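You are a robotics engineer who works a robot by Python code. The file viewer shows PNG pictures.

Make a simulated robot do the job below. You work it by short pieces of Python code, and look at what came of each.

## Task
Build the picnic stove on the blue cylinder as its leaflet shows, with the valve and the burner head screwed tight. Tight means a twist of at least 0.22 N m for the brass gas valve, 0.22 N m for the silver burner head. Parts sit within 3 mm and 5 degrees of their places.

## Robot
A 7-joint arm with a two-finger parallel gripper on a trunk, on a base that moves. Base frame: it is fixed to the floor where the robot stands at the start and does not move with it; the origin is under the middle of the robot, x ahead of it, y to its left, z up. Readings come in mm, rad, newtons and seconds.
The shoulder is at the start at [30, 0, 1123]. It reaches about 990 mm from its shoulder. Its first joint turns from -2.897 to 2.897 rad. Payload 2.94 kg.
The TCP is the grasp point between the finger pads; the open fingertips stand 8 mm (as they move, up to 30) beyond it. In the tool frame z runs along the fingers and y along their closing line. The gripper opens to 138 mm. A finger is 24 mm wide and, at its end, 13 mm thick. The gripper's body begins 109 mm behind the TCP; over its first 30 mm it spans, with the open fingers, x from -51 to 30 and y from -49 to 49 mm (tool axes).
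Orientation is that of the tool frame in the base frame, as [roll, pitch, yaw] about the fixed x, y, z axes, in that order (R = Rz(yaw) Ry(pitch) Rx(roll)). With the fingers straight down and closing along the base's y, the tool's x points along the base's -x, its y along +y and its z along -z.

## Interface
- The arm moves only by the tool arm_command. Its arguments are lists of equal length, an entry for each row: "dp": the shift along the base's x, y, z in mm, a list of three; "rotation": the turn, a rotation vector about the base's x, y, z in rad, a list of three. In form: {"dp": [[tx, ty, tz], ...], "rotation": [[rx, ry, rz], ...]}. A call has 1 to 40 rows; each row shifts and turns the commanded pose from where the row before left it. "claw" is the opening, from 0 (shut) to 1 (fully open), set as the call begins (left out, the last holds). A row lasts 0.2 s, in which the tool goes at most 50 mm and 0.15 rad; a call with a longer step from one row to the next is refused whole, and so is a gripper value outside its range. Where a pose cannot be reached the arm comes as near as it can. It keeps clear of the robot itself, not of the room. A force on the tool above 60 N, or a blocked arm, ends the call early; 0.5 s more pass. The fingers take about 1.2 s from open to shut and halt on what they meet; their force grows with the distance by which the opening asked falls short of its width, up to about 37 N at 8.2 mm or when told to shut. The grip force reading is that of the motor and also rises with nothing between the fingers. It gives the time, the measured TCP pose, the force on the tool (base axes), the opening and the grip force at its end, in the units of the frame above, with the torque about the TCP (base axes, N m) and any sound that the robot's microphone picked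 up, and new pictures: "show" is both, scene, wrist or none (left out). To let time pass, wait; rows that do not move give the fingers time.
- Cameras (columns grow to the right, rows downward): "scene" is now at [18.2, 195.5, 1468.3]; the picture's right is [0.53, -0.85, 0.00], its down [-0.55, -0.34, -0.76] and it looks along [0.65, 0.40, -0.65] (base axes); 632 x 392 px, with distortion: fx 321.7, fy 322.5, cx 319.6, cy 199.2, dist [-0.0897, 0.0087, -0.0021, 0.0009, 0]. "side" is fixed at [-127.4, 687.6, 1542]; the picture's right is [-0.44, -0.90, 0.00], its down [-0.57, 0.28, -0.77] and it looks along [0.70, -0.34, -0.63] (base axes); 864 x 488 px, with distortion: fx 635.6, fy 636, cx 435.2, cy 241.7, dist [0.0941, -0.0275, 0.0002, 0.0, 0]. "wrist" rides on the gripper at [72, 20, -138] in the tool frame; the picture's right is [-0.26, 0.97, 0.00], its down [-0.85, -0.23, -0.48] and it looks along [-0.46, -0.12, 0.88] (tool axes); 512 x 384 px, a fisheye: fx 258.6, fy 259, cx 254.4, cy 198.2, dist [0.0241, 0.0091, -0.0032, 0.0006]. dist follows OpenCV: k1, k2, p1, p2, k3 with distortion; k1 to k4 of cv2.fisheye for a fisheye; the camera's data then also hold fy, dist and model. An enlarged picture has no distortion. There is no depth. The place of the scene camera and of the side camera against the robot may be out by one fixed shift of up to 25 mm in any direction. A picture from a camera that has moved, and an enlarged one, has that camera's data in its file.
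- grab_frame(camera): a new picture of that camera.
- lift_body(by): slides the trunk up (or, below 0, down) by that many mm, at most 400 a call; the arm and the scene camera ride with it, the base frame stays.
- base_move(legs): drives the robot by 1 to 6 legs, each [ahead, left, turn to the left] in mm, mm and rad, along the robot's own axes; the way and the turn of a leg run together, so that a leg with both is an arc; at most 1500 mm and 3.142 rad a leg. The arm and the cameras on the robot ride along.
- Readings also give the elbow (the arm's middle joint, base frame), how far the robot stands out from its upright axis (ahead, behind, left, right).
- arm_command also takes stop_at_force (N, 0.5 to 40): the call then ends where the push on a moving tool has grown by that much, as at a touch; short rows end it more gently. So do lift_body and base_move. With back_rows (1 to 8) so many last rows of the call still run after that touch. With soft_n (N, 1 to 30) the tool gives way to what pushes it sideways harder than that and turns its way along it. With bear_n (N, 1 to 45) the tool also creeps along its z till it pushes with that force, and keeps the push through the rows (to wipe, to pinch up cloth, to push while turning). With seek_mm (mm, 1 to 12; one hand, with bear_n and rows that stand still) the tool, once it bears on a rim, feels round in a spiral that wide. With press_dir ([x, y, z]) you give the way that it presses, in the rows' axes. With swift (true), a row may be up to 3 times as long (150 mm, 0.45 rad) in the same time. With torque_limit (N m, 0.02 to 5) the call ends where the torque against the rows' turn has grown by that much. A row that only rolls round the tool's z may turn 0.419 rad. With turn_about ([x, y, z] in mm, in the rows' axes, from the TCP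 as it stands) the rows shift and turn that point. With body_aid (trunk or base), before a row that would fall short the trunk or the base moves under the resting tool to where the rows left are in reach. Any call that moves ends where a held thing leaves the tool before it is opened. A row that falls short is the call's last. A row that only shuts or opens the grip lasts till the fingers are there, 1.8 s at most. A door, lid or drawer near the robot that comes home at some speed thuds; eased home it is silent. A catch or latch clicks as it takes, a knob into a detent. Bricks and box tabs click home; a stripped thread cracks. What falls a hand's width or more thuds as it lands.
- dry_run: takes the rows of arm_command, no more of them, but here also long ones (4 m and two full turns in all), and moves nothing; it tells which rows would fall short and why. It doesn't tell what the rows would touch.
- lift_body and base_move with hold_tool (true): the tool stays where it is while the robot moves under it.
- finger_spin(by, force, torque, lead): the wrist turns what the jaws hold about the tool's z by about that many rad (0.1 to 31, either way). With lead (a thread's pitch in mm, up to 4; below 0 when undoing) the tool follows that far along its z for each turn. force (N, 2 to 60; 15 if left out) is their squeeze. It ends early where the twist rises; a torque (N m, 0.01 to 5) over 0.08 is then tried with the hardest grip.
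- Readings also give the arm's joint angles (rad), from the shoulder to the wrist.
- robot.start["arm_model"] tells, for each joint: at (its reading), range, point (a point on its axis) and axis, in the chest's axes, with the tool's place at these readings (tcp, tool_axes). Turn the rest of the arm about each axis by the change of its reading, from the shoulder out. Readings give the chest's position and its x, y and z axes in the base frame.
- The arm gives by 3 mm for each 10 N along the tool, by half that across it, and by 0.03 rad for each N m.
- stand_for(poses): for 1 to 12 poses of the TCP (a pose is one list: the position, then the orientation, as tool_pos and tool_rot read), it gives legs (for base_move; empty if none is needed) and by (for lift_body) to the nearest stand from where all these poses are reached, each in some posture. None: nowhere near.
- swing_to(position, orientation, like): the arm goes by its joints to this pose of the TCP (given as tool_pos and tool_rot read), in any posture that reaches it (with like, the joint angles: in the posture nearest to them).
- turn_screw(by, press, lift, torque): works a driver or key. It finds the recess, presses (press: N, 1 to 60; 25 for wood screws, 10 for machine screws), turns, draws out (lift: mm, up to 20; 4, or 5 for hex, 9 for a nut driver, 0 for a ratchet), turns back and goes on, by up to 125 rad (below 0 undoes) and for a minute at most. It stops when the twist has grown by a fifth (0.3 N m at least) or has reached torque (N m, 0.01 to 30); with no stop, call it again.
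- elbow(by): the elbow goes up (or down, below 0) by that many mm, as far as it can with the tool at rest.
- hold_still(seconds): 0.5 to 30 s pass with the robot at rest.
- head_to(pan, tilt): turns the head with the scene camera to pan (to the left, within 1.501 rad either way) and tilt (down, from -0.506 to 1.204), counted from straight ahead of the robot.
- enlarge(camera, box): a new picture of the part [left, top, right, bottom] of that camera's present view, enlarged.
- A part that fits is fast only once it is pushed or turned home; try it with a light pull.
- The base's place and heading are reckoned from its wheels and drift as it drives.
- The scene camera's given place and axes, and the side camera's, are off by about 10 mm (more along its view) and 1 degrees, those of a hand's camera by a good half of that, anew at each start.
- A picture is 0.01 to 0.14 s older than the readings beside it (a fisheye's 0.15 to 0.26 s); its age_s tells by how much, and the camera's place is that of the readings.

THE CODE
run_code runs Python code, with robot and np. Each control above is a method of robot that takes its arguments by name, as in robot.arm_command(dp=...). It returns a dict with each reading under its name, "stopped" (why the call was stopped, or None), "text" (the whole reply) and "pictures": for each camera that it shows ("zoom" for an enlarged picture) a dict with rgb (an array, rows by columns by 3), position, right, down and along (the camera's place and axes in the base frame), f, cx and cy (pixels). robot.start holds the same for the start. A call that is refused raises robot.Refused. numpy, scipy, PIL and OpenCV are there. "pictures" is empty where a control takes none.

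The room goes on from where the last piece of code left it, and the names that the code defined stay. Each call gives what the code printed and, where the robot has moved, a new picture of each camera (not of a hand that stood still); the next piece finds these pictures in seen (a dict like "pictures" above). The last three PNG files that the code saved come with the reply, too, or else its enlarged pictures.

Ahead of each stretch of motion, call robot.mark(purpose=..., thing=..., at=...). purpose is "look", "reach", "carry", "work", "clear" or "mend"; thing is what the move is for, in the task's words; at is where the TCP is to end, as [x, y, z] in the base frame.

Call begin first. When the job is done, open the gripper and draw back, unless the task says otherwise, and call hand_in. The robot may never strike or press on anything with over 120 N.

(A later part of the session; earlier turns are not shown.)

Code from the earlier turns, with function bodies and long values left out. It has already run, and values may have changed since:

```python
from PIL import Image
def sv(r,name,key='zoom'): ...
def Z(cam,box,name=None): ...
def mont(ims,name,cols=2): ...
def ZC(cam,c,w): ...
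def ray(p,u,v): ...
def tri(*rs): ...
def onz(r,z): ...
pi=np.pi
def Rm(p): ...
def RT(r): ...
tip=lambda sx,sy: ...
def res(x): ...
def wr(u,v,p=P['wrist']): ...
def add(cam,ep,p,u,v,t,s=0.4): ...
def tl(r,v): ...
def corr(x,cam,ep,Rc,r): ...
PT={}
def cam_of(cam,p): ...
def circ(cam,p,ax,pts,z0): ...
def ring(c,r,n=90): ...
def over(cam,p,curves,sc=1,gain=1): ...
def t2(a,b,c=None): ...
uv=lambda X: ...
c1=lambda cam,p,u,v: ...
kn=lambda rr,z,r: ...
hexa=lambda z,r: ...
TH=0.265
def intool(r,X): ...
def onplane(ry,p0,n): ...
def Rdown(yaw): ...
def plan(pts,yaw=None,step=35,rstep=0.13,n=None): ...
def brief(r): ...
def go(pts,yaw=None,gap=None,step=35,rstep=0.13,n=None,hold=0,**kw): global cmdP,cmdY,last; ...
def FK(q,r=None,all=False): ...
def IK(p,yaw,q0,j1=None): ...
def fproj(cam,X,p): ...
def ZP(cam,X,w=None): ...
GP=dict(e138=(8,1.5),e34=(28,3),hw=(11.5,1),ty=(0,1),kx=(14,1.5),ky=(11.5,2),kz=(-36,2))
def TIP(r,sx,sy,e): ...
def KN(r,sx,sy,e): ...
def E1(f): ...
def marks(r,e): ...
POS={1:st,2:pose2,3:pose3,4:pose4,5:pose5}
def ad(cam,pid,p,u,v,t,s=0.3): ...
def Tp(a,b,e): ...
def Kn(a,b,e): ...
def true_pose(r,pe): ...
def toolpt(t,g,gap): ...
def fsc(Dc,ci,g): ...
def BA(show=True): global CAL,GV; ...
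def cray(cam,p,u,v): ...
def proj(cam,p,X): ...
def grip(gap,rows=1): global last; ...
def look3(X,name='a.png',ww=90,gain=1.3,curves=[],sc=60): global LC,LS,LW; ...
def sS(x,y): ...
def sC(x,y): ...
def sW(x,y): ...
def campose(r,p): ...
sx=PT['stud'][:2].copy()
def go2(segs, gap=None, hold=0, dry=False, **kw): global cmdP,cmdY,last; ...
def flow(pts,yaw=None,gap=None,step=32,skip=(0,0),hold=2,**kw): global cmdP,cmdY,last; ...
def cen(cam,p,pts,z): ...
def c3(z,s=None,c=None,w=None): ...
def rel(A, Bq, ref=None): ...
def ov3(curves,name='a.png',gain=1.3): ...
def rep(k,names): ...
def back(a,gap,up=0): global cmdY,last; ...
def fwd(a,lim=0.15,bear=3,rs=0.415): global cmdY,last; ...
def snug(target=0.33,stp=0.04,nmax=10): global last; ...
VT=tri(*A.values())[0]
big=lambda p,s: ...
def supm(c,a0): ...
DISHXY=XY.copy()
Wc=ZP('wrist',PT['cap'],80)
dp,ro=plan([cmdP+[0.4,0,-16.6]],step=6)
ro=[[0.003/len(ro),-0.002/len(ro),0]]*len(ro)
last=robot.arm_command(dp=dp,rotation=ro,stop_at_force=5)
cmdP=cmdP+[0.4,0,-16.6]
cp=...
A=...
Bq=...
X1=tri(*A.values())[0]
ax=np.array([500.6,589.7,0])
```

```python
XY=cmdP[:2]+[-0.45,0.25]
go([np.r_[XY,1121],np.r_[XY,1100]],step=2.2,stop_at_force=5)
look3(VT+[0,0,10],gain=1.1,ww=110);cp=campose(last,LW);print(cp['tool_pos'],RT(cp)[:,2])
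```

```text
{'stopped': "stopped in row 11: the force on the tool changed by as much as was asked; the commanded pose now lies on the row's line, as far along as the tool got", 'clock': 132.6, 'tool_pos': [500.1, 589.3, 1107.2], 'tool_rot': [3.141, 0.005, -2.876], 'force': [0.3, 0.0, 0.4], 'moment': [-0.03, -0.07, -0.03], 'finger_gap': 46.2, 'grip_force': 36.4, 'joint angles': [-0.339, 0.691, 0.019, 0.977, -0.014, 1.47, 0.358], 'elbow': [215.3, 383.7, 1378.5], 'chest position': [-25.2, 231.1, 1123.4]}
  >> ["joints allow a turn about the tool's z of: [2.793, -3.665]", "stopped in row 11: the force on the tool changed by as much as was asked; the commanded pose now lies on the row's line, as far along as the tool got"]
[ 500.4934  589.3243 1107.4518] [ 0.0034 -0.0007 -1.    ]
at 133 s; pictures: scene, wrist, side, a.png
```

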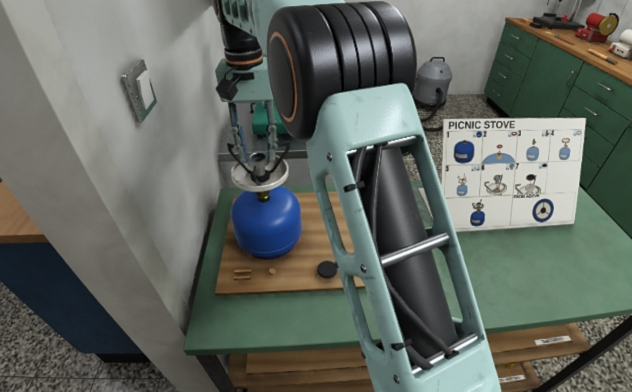

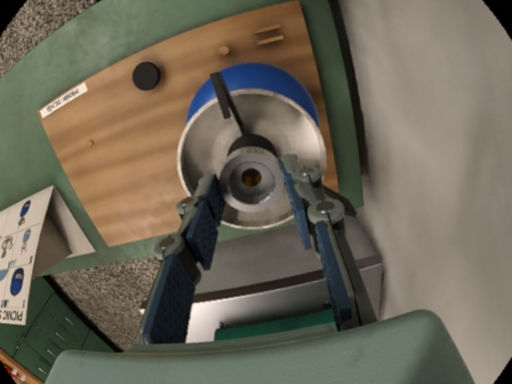

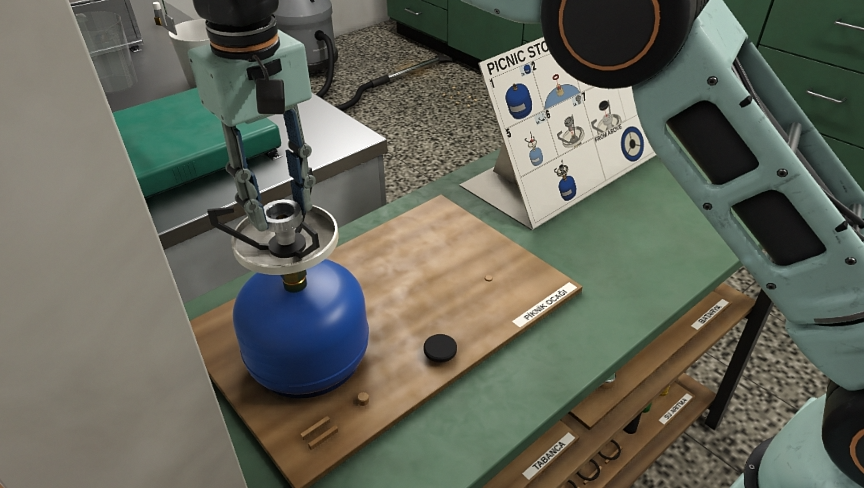

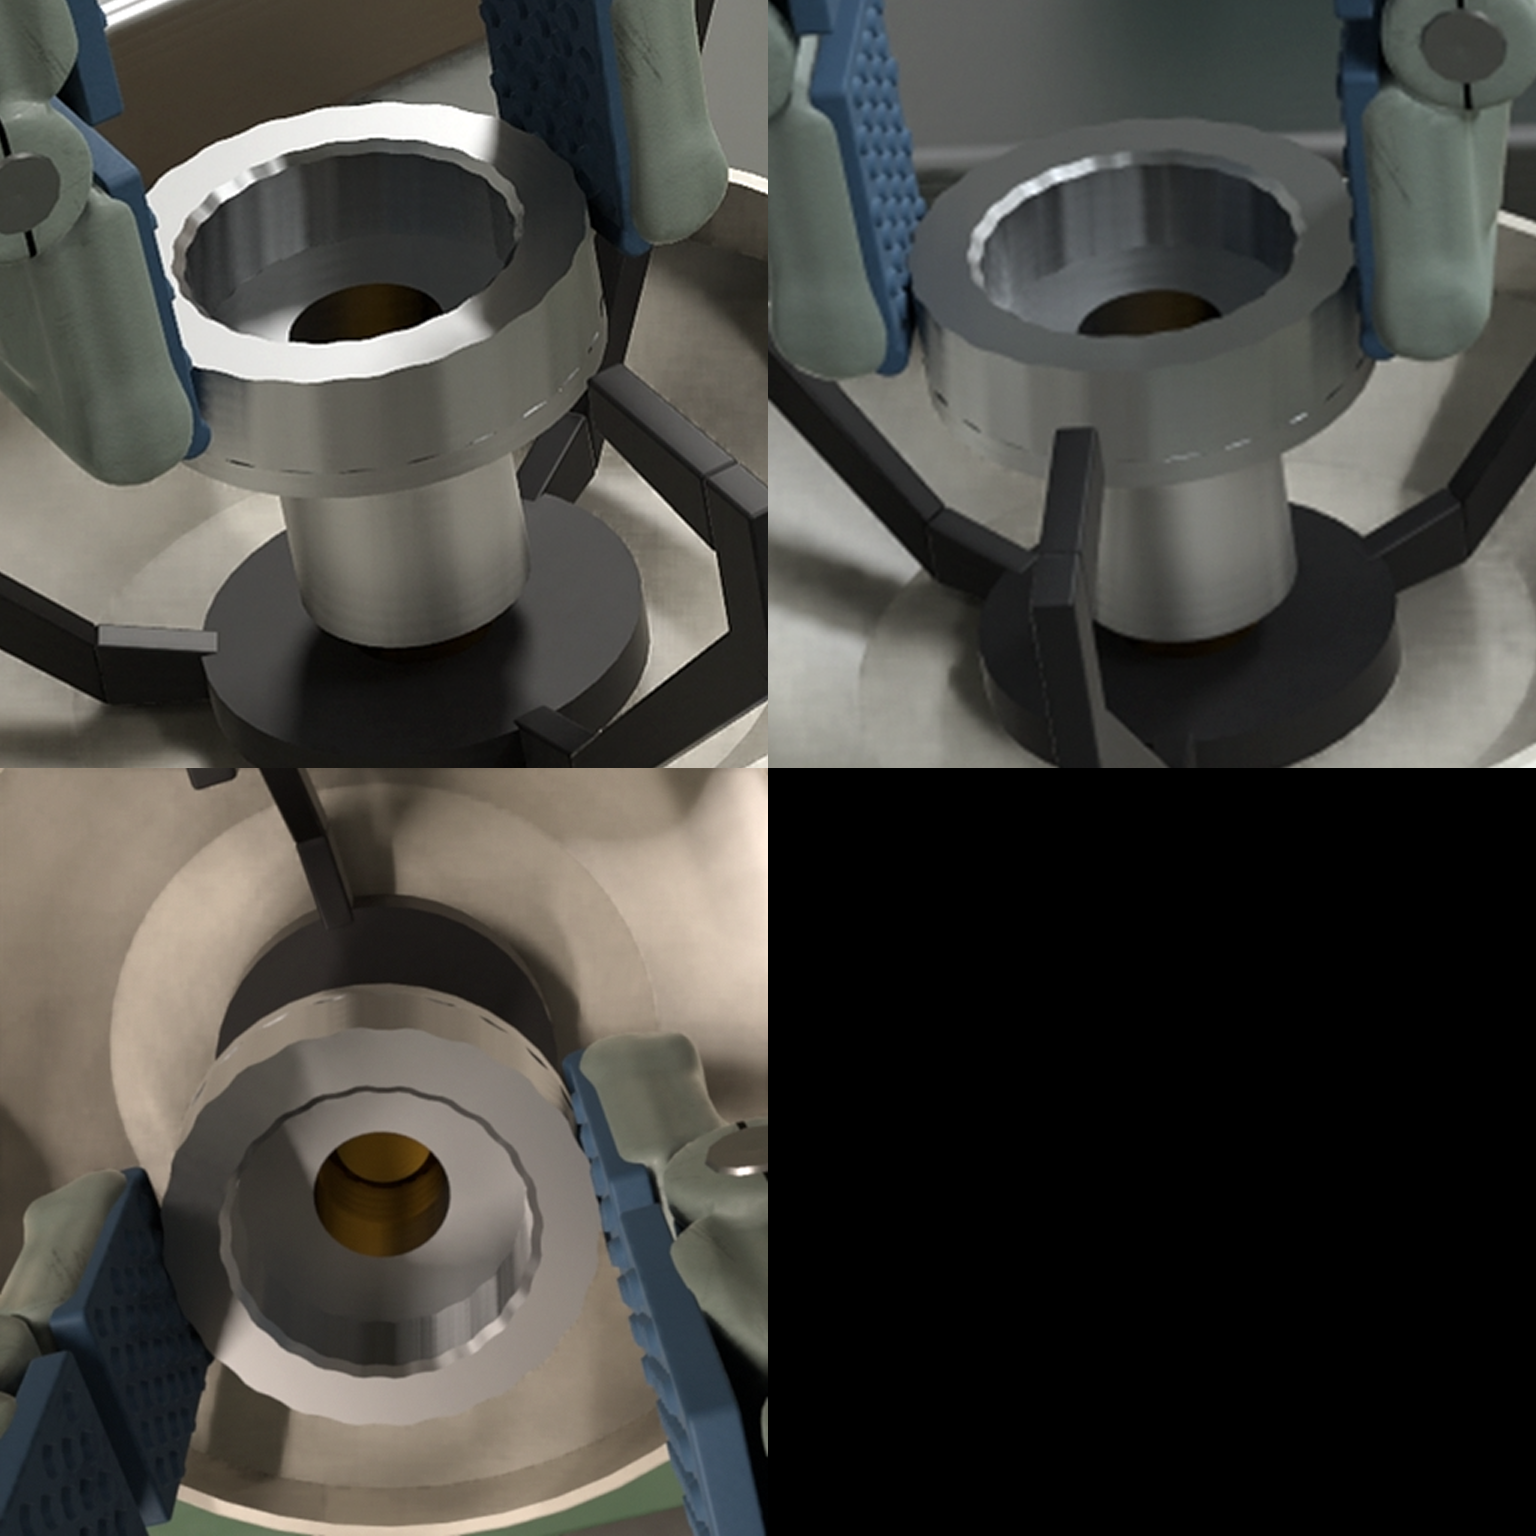

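```python
robot.mark(purpose='work',thing='silver burner head, screwed onto the valve',at=[*sx,1101])
last=robot.arm_command(dp=[[0,0,0]]*7,rotation=[[0,0,-2.05/7]]*7,bear_n=5,torque_limit=0.2);brief(last);cmdY=TH-pi-2.05
if not last['stopped']:
    back(5.35,53,1.6)
    if not last['stopped']: fwd(5.35,lim=0.14)
look3(VT+[0,0,10],gain=1.1,ww=110);cp=campose(last,LW);print(cp['tool_pos'],RT(cp)[:,2])
```

```text
{'stopped': None, 'clock': 134.4, 'tool_pos': [500.2, 589.4, 1106.8], 'tool_rot': [-3.141, 0.001, 1.357], 'force': [1.8, 0.7, 5.4], 'moment': [-0.04, 0.06, 0.04], 'finger_gap': 46.2, 'grip_force': 35.9, 'joint angles': [-0.524, 0.717, -0.36, 0.972, 0.234, 1.489, 2.279], 'elbow': [194.2, 416.5, 1374.2], 'chest position': [-25.5, 230.9, 1123.5]}
  >> ["joints allow a turn about the tool's z of: [0.873, -5.76]"]
{'stopped': None, 'clock': 138.0, 'tool_pos': [500.7, 589.3, 1106.1], 'tool_rot': [3.138, 0.005, 0.425], 'force': [-0.1, 0.2, 0.3], 'moment': [-0.01, 0.02, 0.02], 'finger_gap': 52.7, 'grip_force': 0.0, 'joint angles': [-0.052, 0.766, 0.63, 0.965, -0.422, 1.527, -2.74], 'elbow': [253.1, 344.6, 1366.8], 'chest position': [-25.3, 231.1, 1123.4]}
  >> ["joints allow a turn about the tool's z of: [6.109, -0.349]"]
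grip 45.5 [0.6, 0.0, -0.4]
{'stopped': None, 'clock': 142.6, 'tool_pos': [500.4, 588.9, 1105.7], 'tool_rot': [3.138, 0.001, 1.348], 'force': [0.7, -0.6, 3.5], 'moment': [-0.07, 0.0, 0.03], 'finger_gap': 45.5, 'grip_force': 35.7, 'joint angles': [-0.532, 0.717, -0.372, 0.979, 0.237, 1.482, 2.286], 'elbow': [193.4, 417.2, 1375.3], 'chest position': [-25.5, 230.8, 1123.5]}
  >> ["joints allow a turn about the tool's z of: [0.873, -5.76]"]
[ 500.6909  589.5381 1104.7985] [ 0.0029 -0.0045 -1.    ]
at 143 s; pictures: scene, wrist, side, a.png
```

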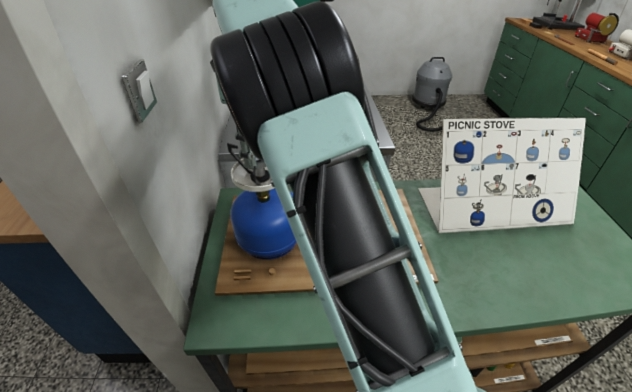

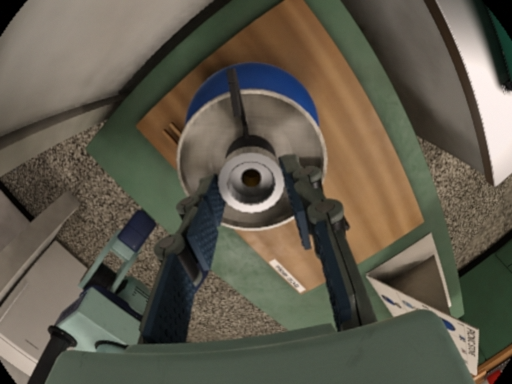

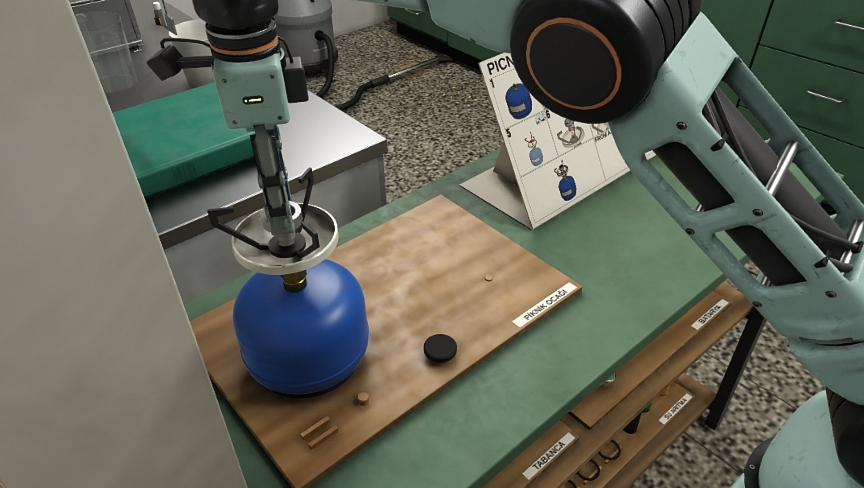

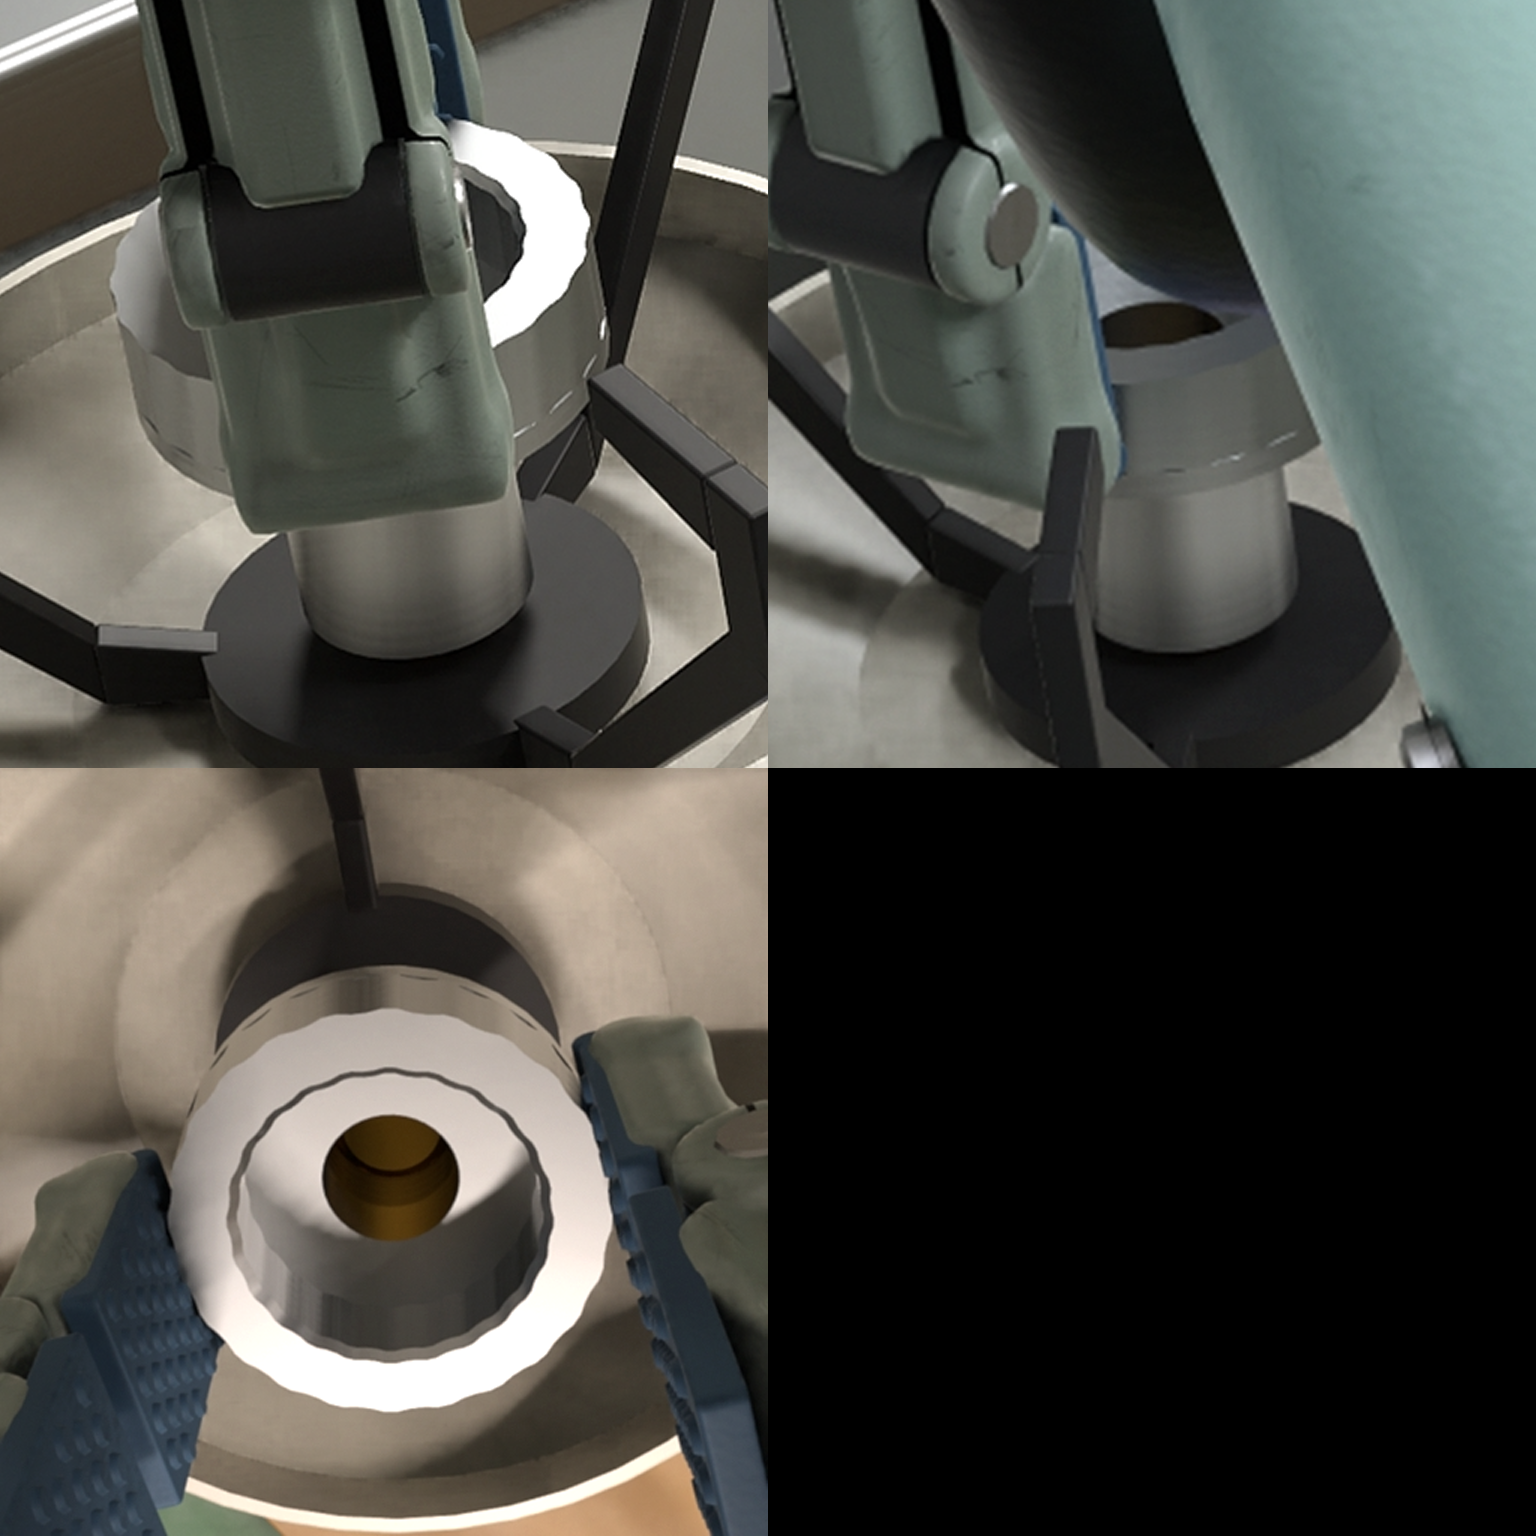

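```python
for i in range(2):
    back(5.35,53,1.6)
    if last['stopped']: break
    fwd(5.35,lim=0.13)
    if last['stopped']: break
look3(VT+[0,0,10],gain=1.1,ww=110,curves=[ring([500.5,589.7,1036.5],11.5)]);cp=campose(last,LW);print(cp['tool_pos'],RT(cp)[:,2])
```

```text
{'stopped': None, 'clock': 146.0, 'tool_pos': [500.0, 589.4, 1105.7], 'tool_rot': [3.141, 0.005, 0.424], 'force': [-0.2, -0.5, 0.4], 'moment': [0.01, -0.04, 0.0], 'finger_gap': 52.3, 'grip_force': 0.0, 'joint angles': [-0.051, 0.766, 0.628, 0.969, -0.419, 1.524, -2.742], 'elbow': [251.4, 342.0, 1363.5], 'chest position': [-25.3, 231.1, 1123.4]}
  >> ["joints allow a turn about the tool's z of: [6.109, -0.349]"]
grip 44.4 [0.9, 0.0, 0.6]
{'stopped': None, 'clock': 150.7, 'tool_pos': [501.2, 588.4, 1103.5], 'tool_rot': [3.139, 0.008, 1.35], 'force': [0.7, -2.5, 4.6], 'moment': [-0.05, -0.02, 0.01], 'finger_gap': 44.4, 'grip_force': 35.9, 'joint angles': [-0.534, 0.723, -0.375, 0.974, 0.239, 1.487, 2.285], 'elbow': [196.3, 418.5, 1372.3], 'chest position': [-25.5, 230.8, 1123.5]}
  >> ["joints allow a turn about the tool's z of: [0.873, -5.76]"]
{'stopped': None, 'clock': 154.7, 'tool_pos': [499.9, 589.2, 1103.9], 'tool_rot': [3.141, 0.004, 0.425], 'force': [0.5, 0.0, 0.1], 'moment': [-0.06, -0.01, -0.01], 'finger_gap': 52.7, 'grip_force': 0.1, 'joint angles': [-0.051, 0.764, 0.627, 0.97, -0.417, 1.518, -2.742], 'elbow': [251.0, 342.9, 1364.2], 'chest position': [-25.2, 231.1, 1123.4]}
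  >> ["joints allow a turn about the tool's z of: [6.109, -0.349]"]
grip 45.3 [0.3, -0.1, -0.4]
{'stopped': None, 'clock': 159.2, 'tool_pos': [500.0, 589.9, 1102.8], 'tool_rot': [3.14, 0.0, 1.349], 'force': [1.1, 0.1, 3.5], 'moment': [0.01, 0.01, 0.02], 'finger_gap': 45.3, 'grip_force': 36.8, 'joint angles': [-0.532, 0.719, -0.374, 0.981, 0.243, 1.48, 2.281], 'elbow': [195.5, 418.5, 1372.8], 'chest position': [-25.4, 231.0, 1123.4]}
  >> ["joints allow a turn about the tool's z of: [0.873, -5.76]"]
[ 501.1327  589.6248 1103.9717] [-0.0019 -0.0031 -1.    ]
at 159 s; pictures: scene, wrist, side, a.png
```

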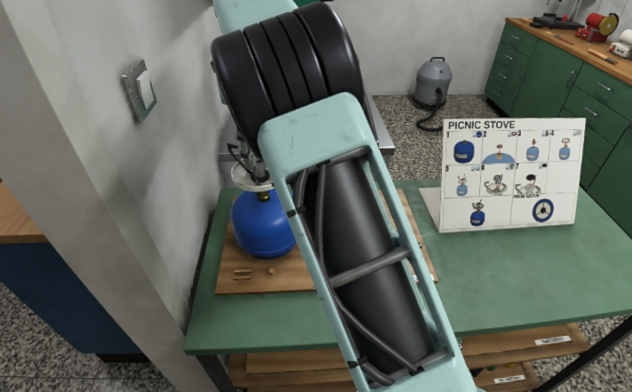

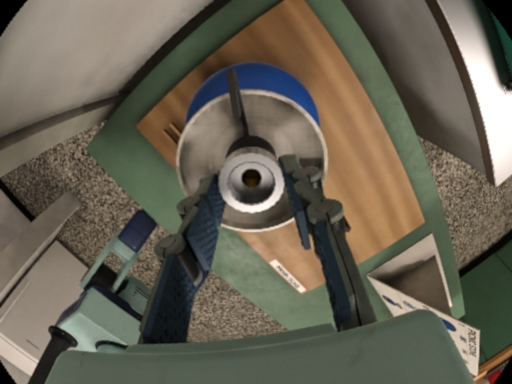

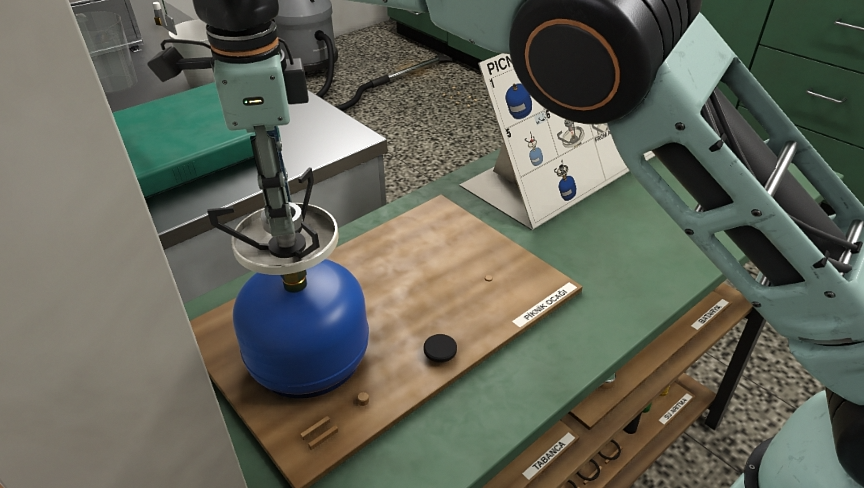

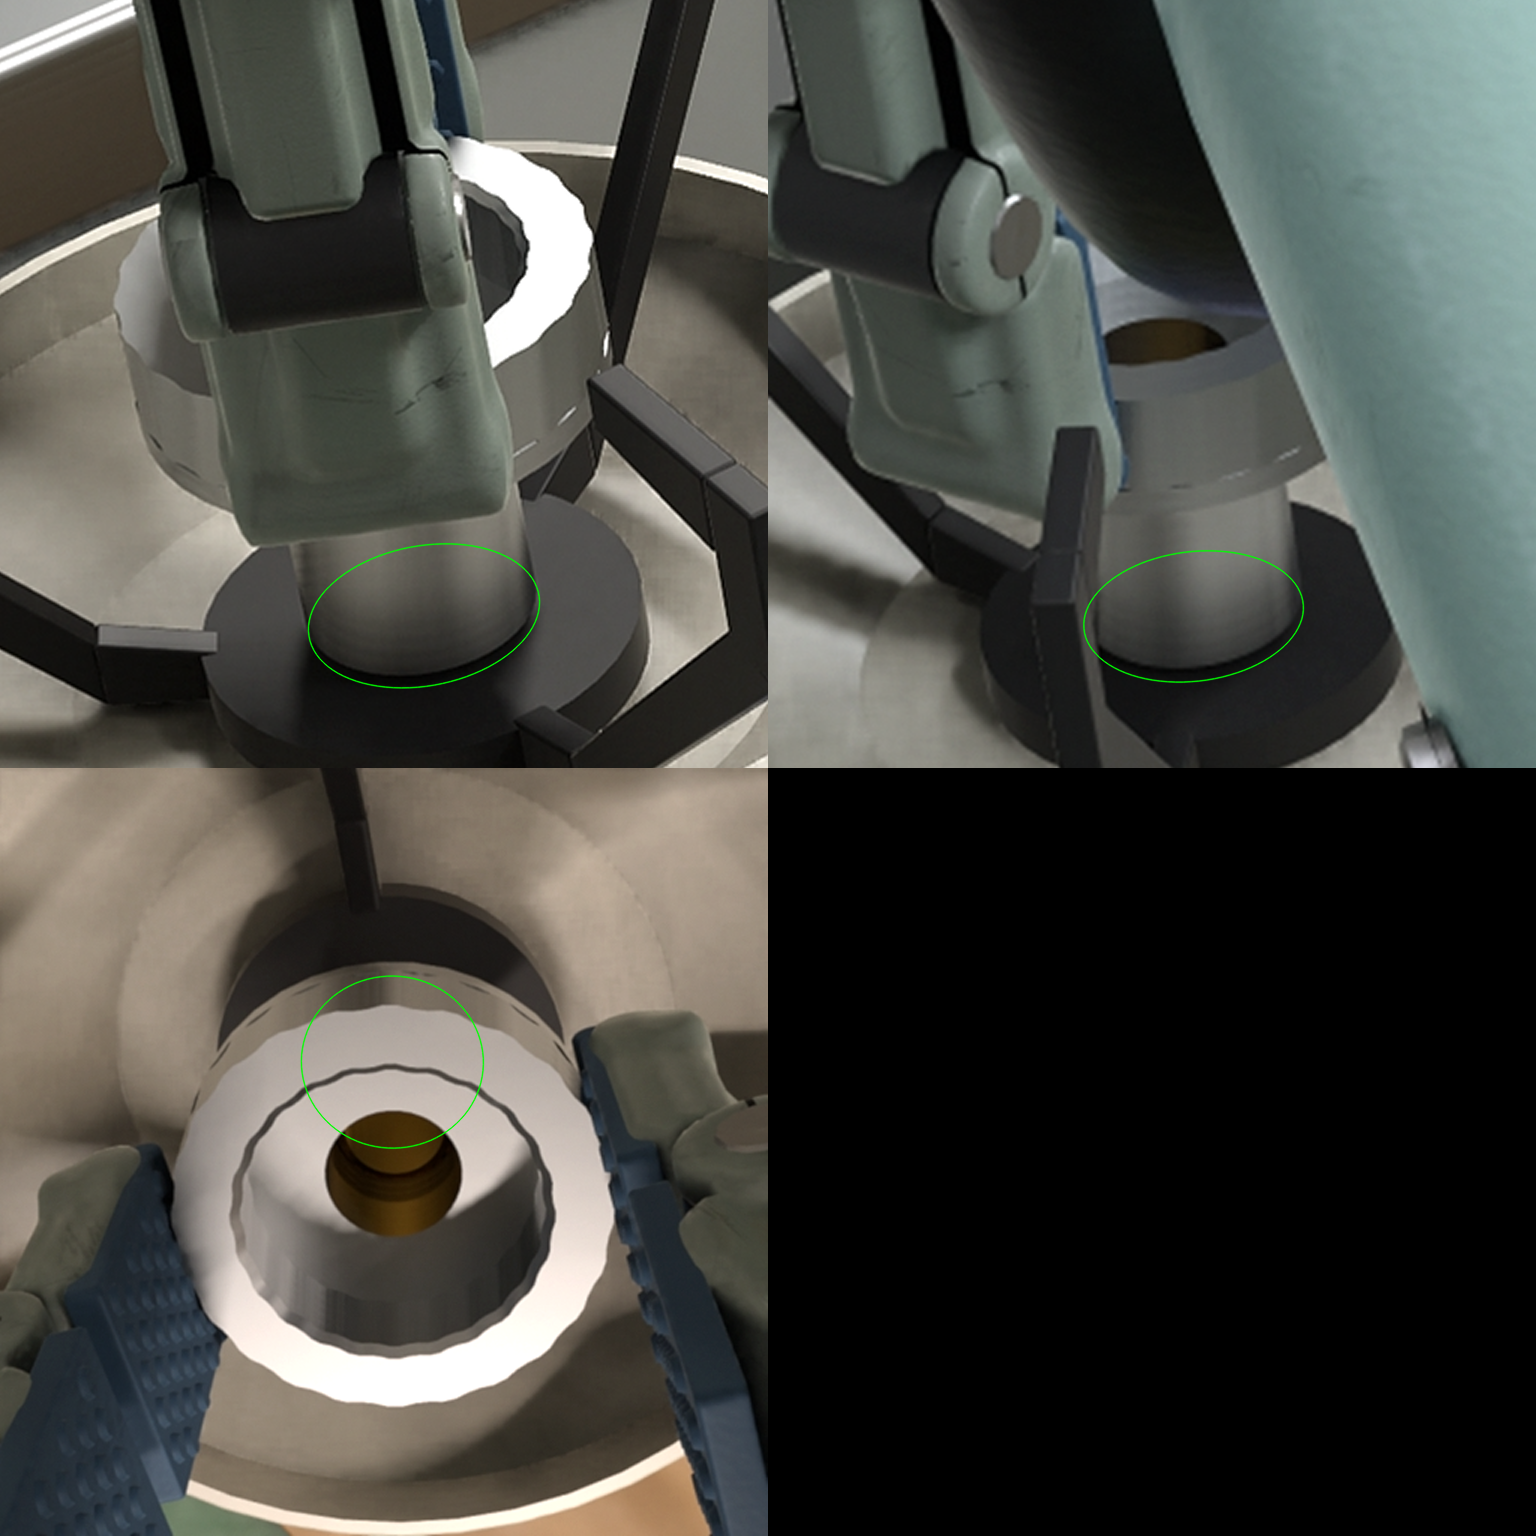

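```python
back(5.35,53,1.4)
if not last['stopped']: fwd(5.35,lim=0.12,rs=0.34)
if not last['stopped']: back(3.9,53,1.4)
if not last['stopped']: fwd(3.9,lim=0.12,rs=0.11)
look3(VT+[0,0,10],gain=1.1,ww=110,curves=[ring([500.5,589.7,1036.5],11.5)]);cp=campose(last,LW);print(cp['tool_pos'],RT(cp)[:,2])
```

```text
{'stopped': None, 'clock': 162.9, 'tool_pos': [500.4, 590.1, 1102.9], 'tool_rot': [3.141, 0.004, 0.426], 'force': [0.0, 0.5, 0.3], 'moment': [0.0, 0.04, -0.03], 'finger_gap': 53.1, 'grip_force': 0.1, 'joint angles': [-0.052, 0.768, 0.625, 0.969, -0.419, 1.522, -2.744], 'elbow': [253.0, 343.0, 1362.4], 'chest position': [-25.3, 231.2, 1123.4]}
  >> ["joints allow a turn about the tool's z of: [6.109, -0.349]"]
grip 45.6 [0.3, -0.7, -0.5]
{'stopped': None, 'clock': 167.7, 'tool_pos': [499.2, 589.4, 1102.7], 'tool_rot': [3.14, 0.0, 1.351], 'force': [-0.3, -0.6, 1.9], 'moment': [0.01, 0.02, 0.01], 'finger_gap': 45.6, 'grip_force': 36.7, 'joint angles': [-0.534, 0.719, -0.375, 0.983, 0.244, 1.477, 2.279], 'elbow': [194.8, 418.3, 1374.4], 'chest position': [-25.4, 231.0, 1123.4]}
  >> ["joints allow a turn about the tool's z of: [0.873, -5.76]"]
{'stopped': None, 'clock': 170.8, 'tool_pos': [500.4, 590.6, 1102.1], 'tool_rot': [3.142, 0.005, -1.025], 'force': [-1.0, 0.3, 0.4], 'moment': [0.01, 0.01, -0.01], 'finger_gap': 52.9, 'grip_force': 0.1, 'joint angles': [-0.164, 0.719, 0.363, 0.981, -0.232, 1.477, -1.384], 'elbow': [235.6, 358.1, 1371.7], 'chest position': [-25.2, 231.1, 1123.4]}
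  >> ["joints allow a turn about the tool's z of: [4.712, -1.745]"]
grip 44.9 [-3.2, -1.4, 0.3]
{'stopped': 'stopped in row 17: the torque grew by the amount asked; the commanded pose is now the measured one', 'clock': 175.8, 'tool_pos': [499.6, 590.7, 1101.7], 'tool_rot': [-3.141, 0.006, -2.724], 'force': [1.0, 0.7, -0.8], 'moment': [-0.04, 0.01, -0.04], 'finger_gap': 44.3, 'grip_force': 35.7, 'joint angles': [-0.326, 0.689, 0.042, 0.993, -0.028, 1.454, 0.209], 'elbow': [214.0, 379.8, 1377.7], 'chest position': [-25.3, 231.2, 1123.4]}
  >> ["joints allow a turn about the tool's z of: [2.967, -3.491]", 'stopped in row 17: the torque grew by the amount asked; the commanded pose is now the measured one']
[ 500.9038  590.1467 1103.0667] [ 0.0044  0.0032 -1.    ]
at 176 s; pictures: scene, wrist, side, a.png
```

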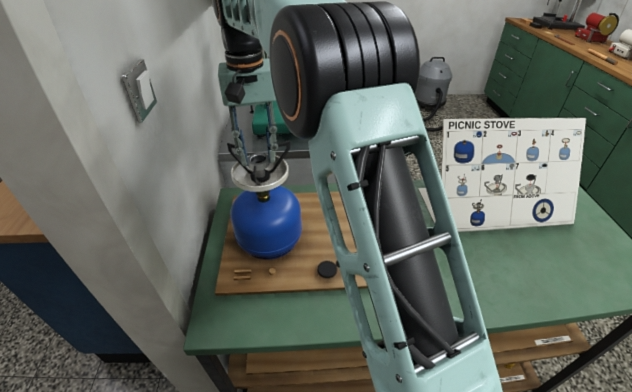

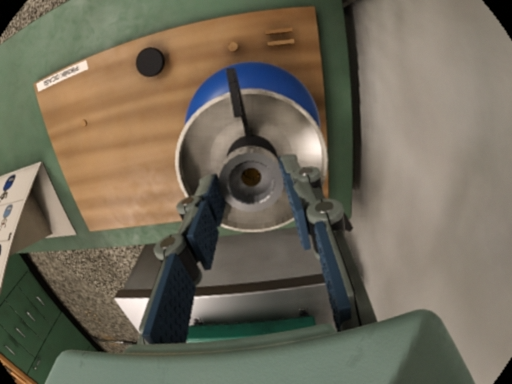

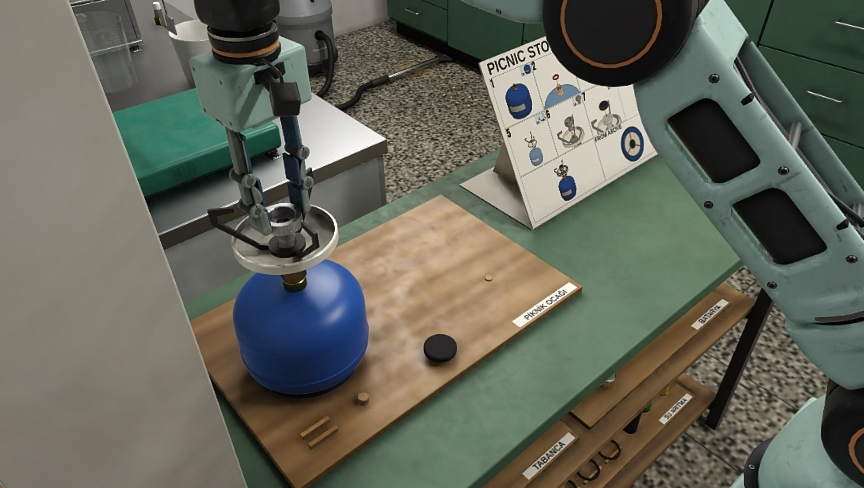

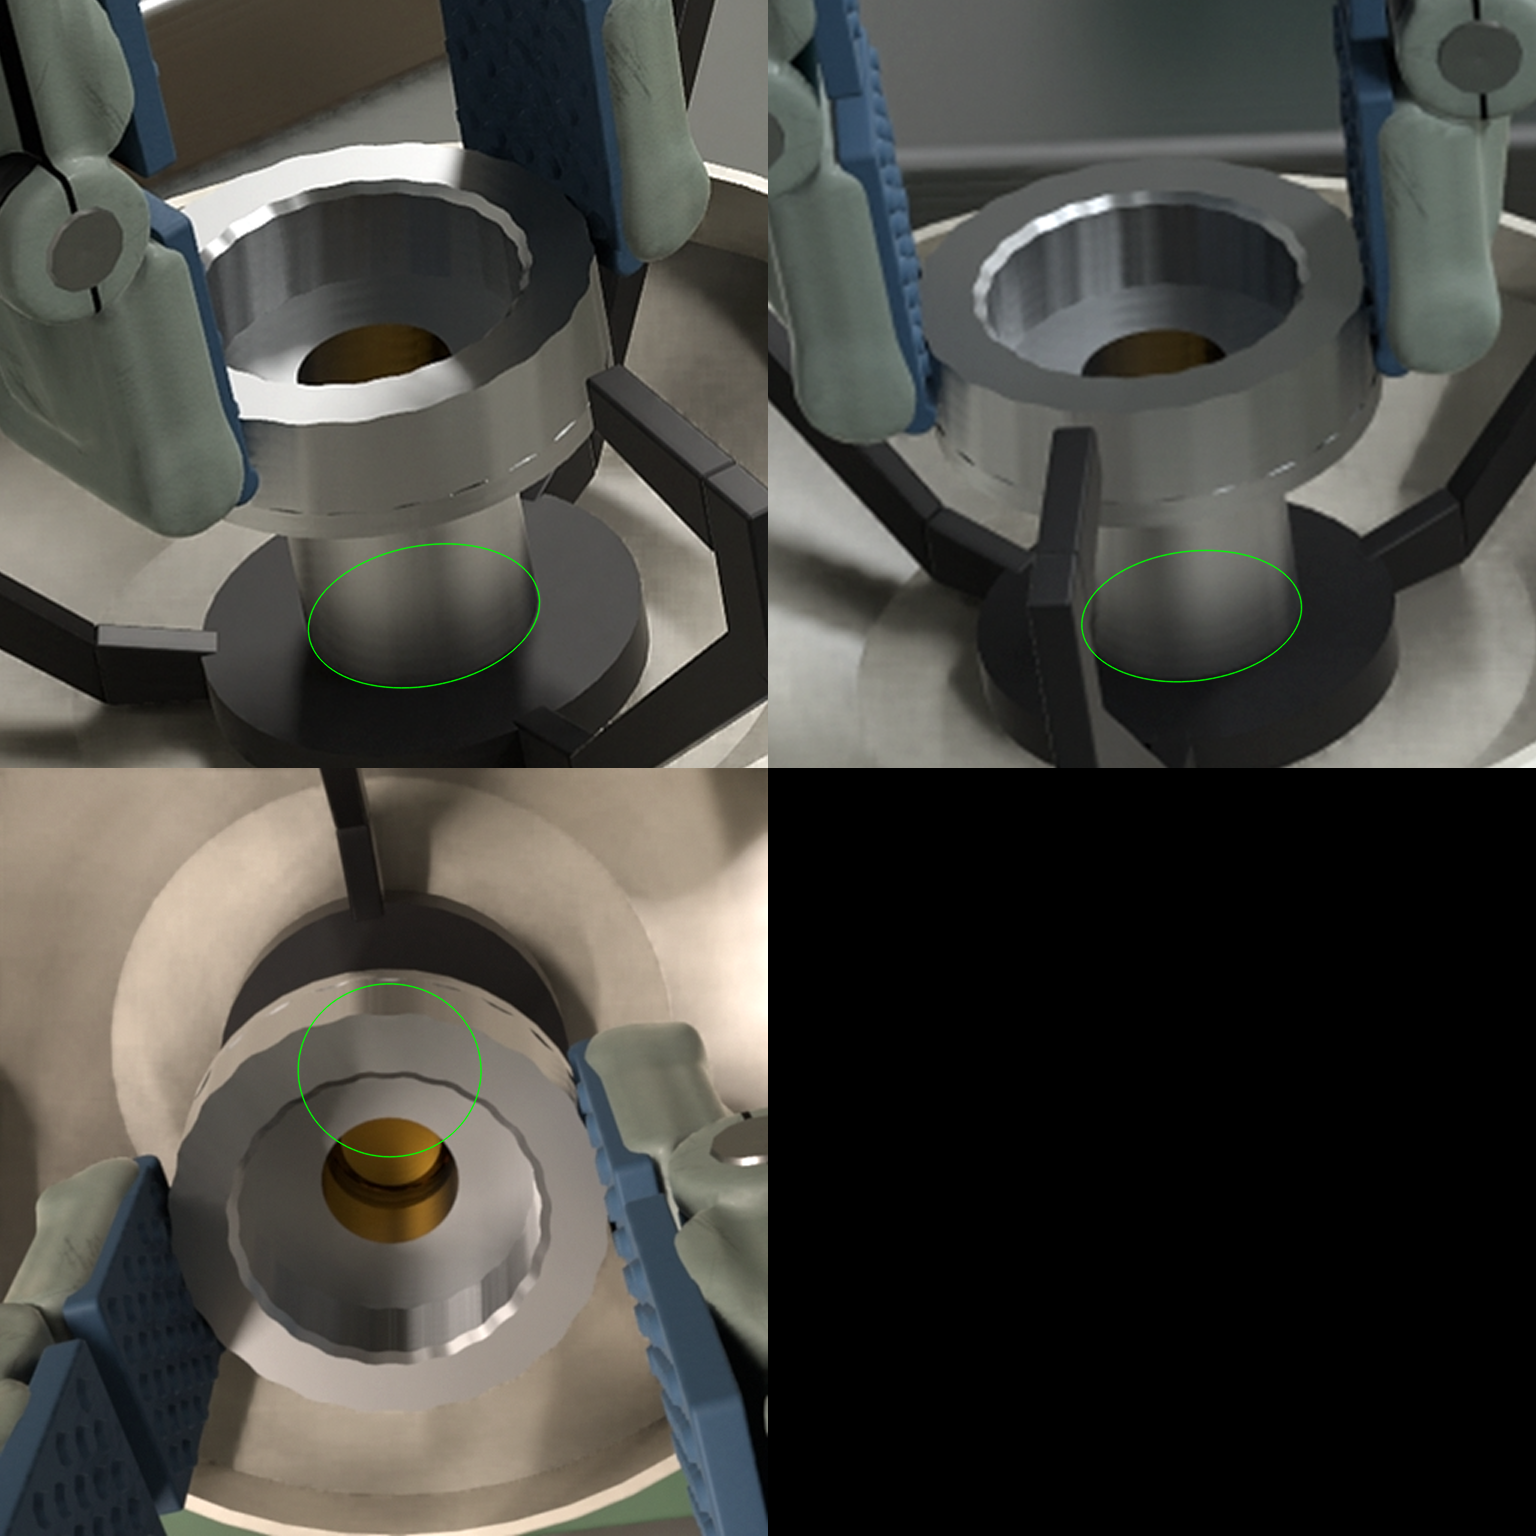

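```python
robot.mark(purpose='work',thing='silver burner head, tighten',at=[*sx,1102])
V0=ZP('side',PT['stud'])
snug(target=0.32,stp=0.045,nmax=7)
look3(VT+[0,0,10],gain=1.1,ww=110);V1=ZP('side',PT['stud']);mont([V0['rgb'],V1['rgb']],'b.png')
```

```text
0 [-3.141, 0.007, -2.762] [0.01, -0.02, 0.16] [0.2, 0.0, 0.0] 44.3 None []
1 [3.141, 0.004, -2.803] [-0.04, 0.0, 0.16] [0.3, -1.0, -0.5] 44.3 None []
2 [-3.141, 0.005, -2.85] [0.0, 0.0, 0.2] [-0.2, 0.6, 0.2] 44.3 None []
3 [3.141, 0.006, -2.891] [0.04, 0.03, 0.26] [-3.1, -0.5, -0.2] 44.3 None []
4 [3.141, 0.005, -2.938] [-0.02, -0.02, 0.24] [-0.8, 0.0, -0.1] 44.3 None []
5 [-3.141, 0.005, -2.98] [0.04, -0.01, 0.25] [0.3, -0.3, 0.1] 44.3 None []
6 [-3.142, 0.006, -3.026] [-0.06, 0.0, 0.32] [-0.2, -0.6, -0.7] 44.3 None []
at 180 s; pictures: scene, wrist, side, a.png, b.png
```

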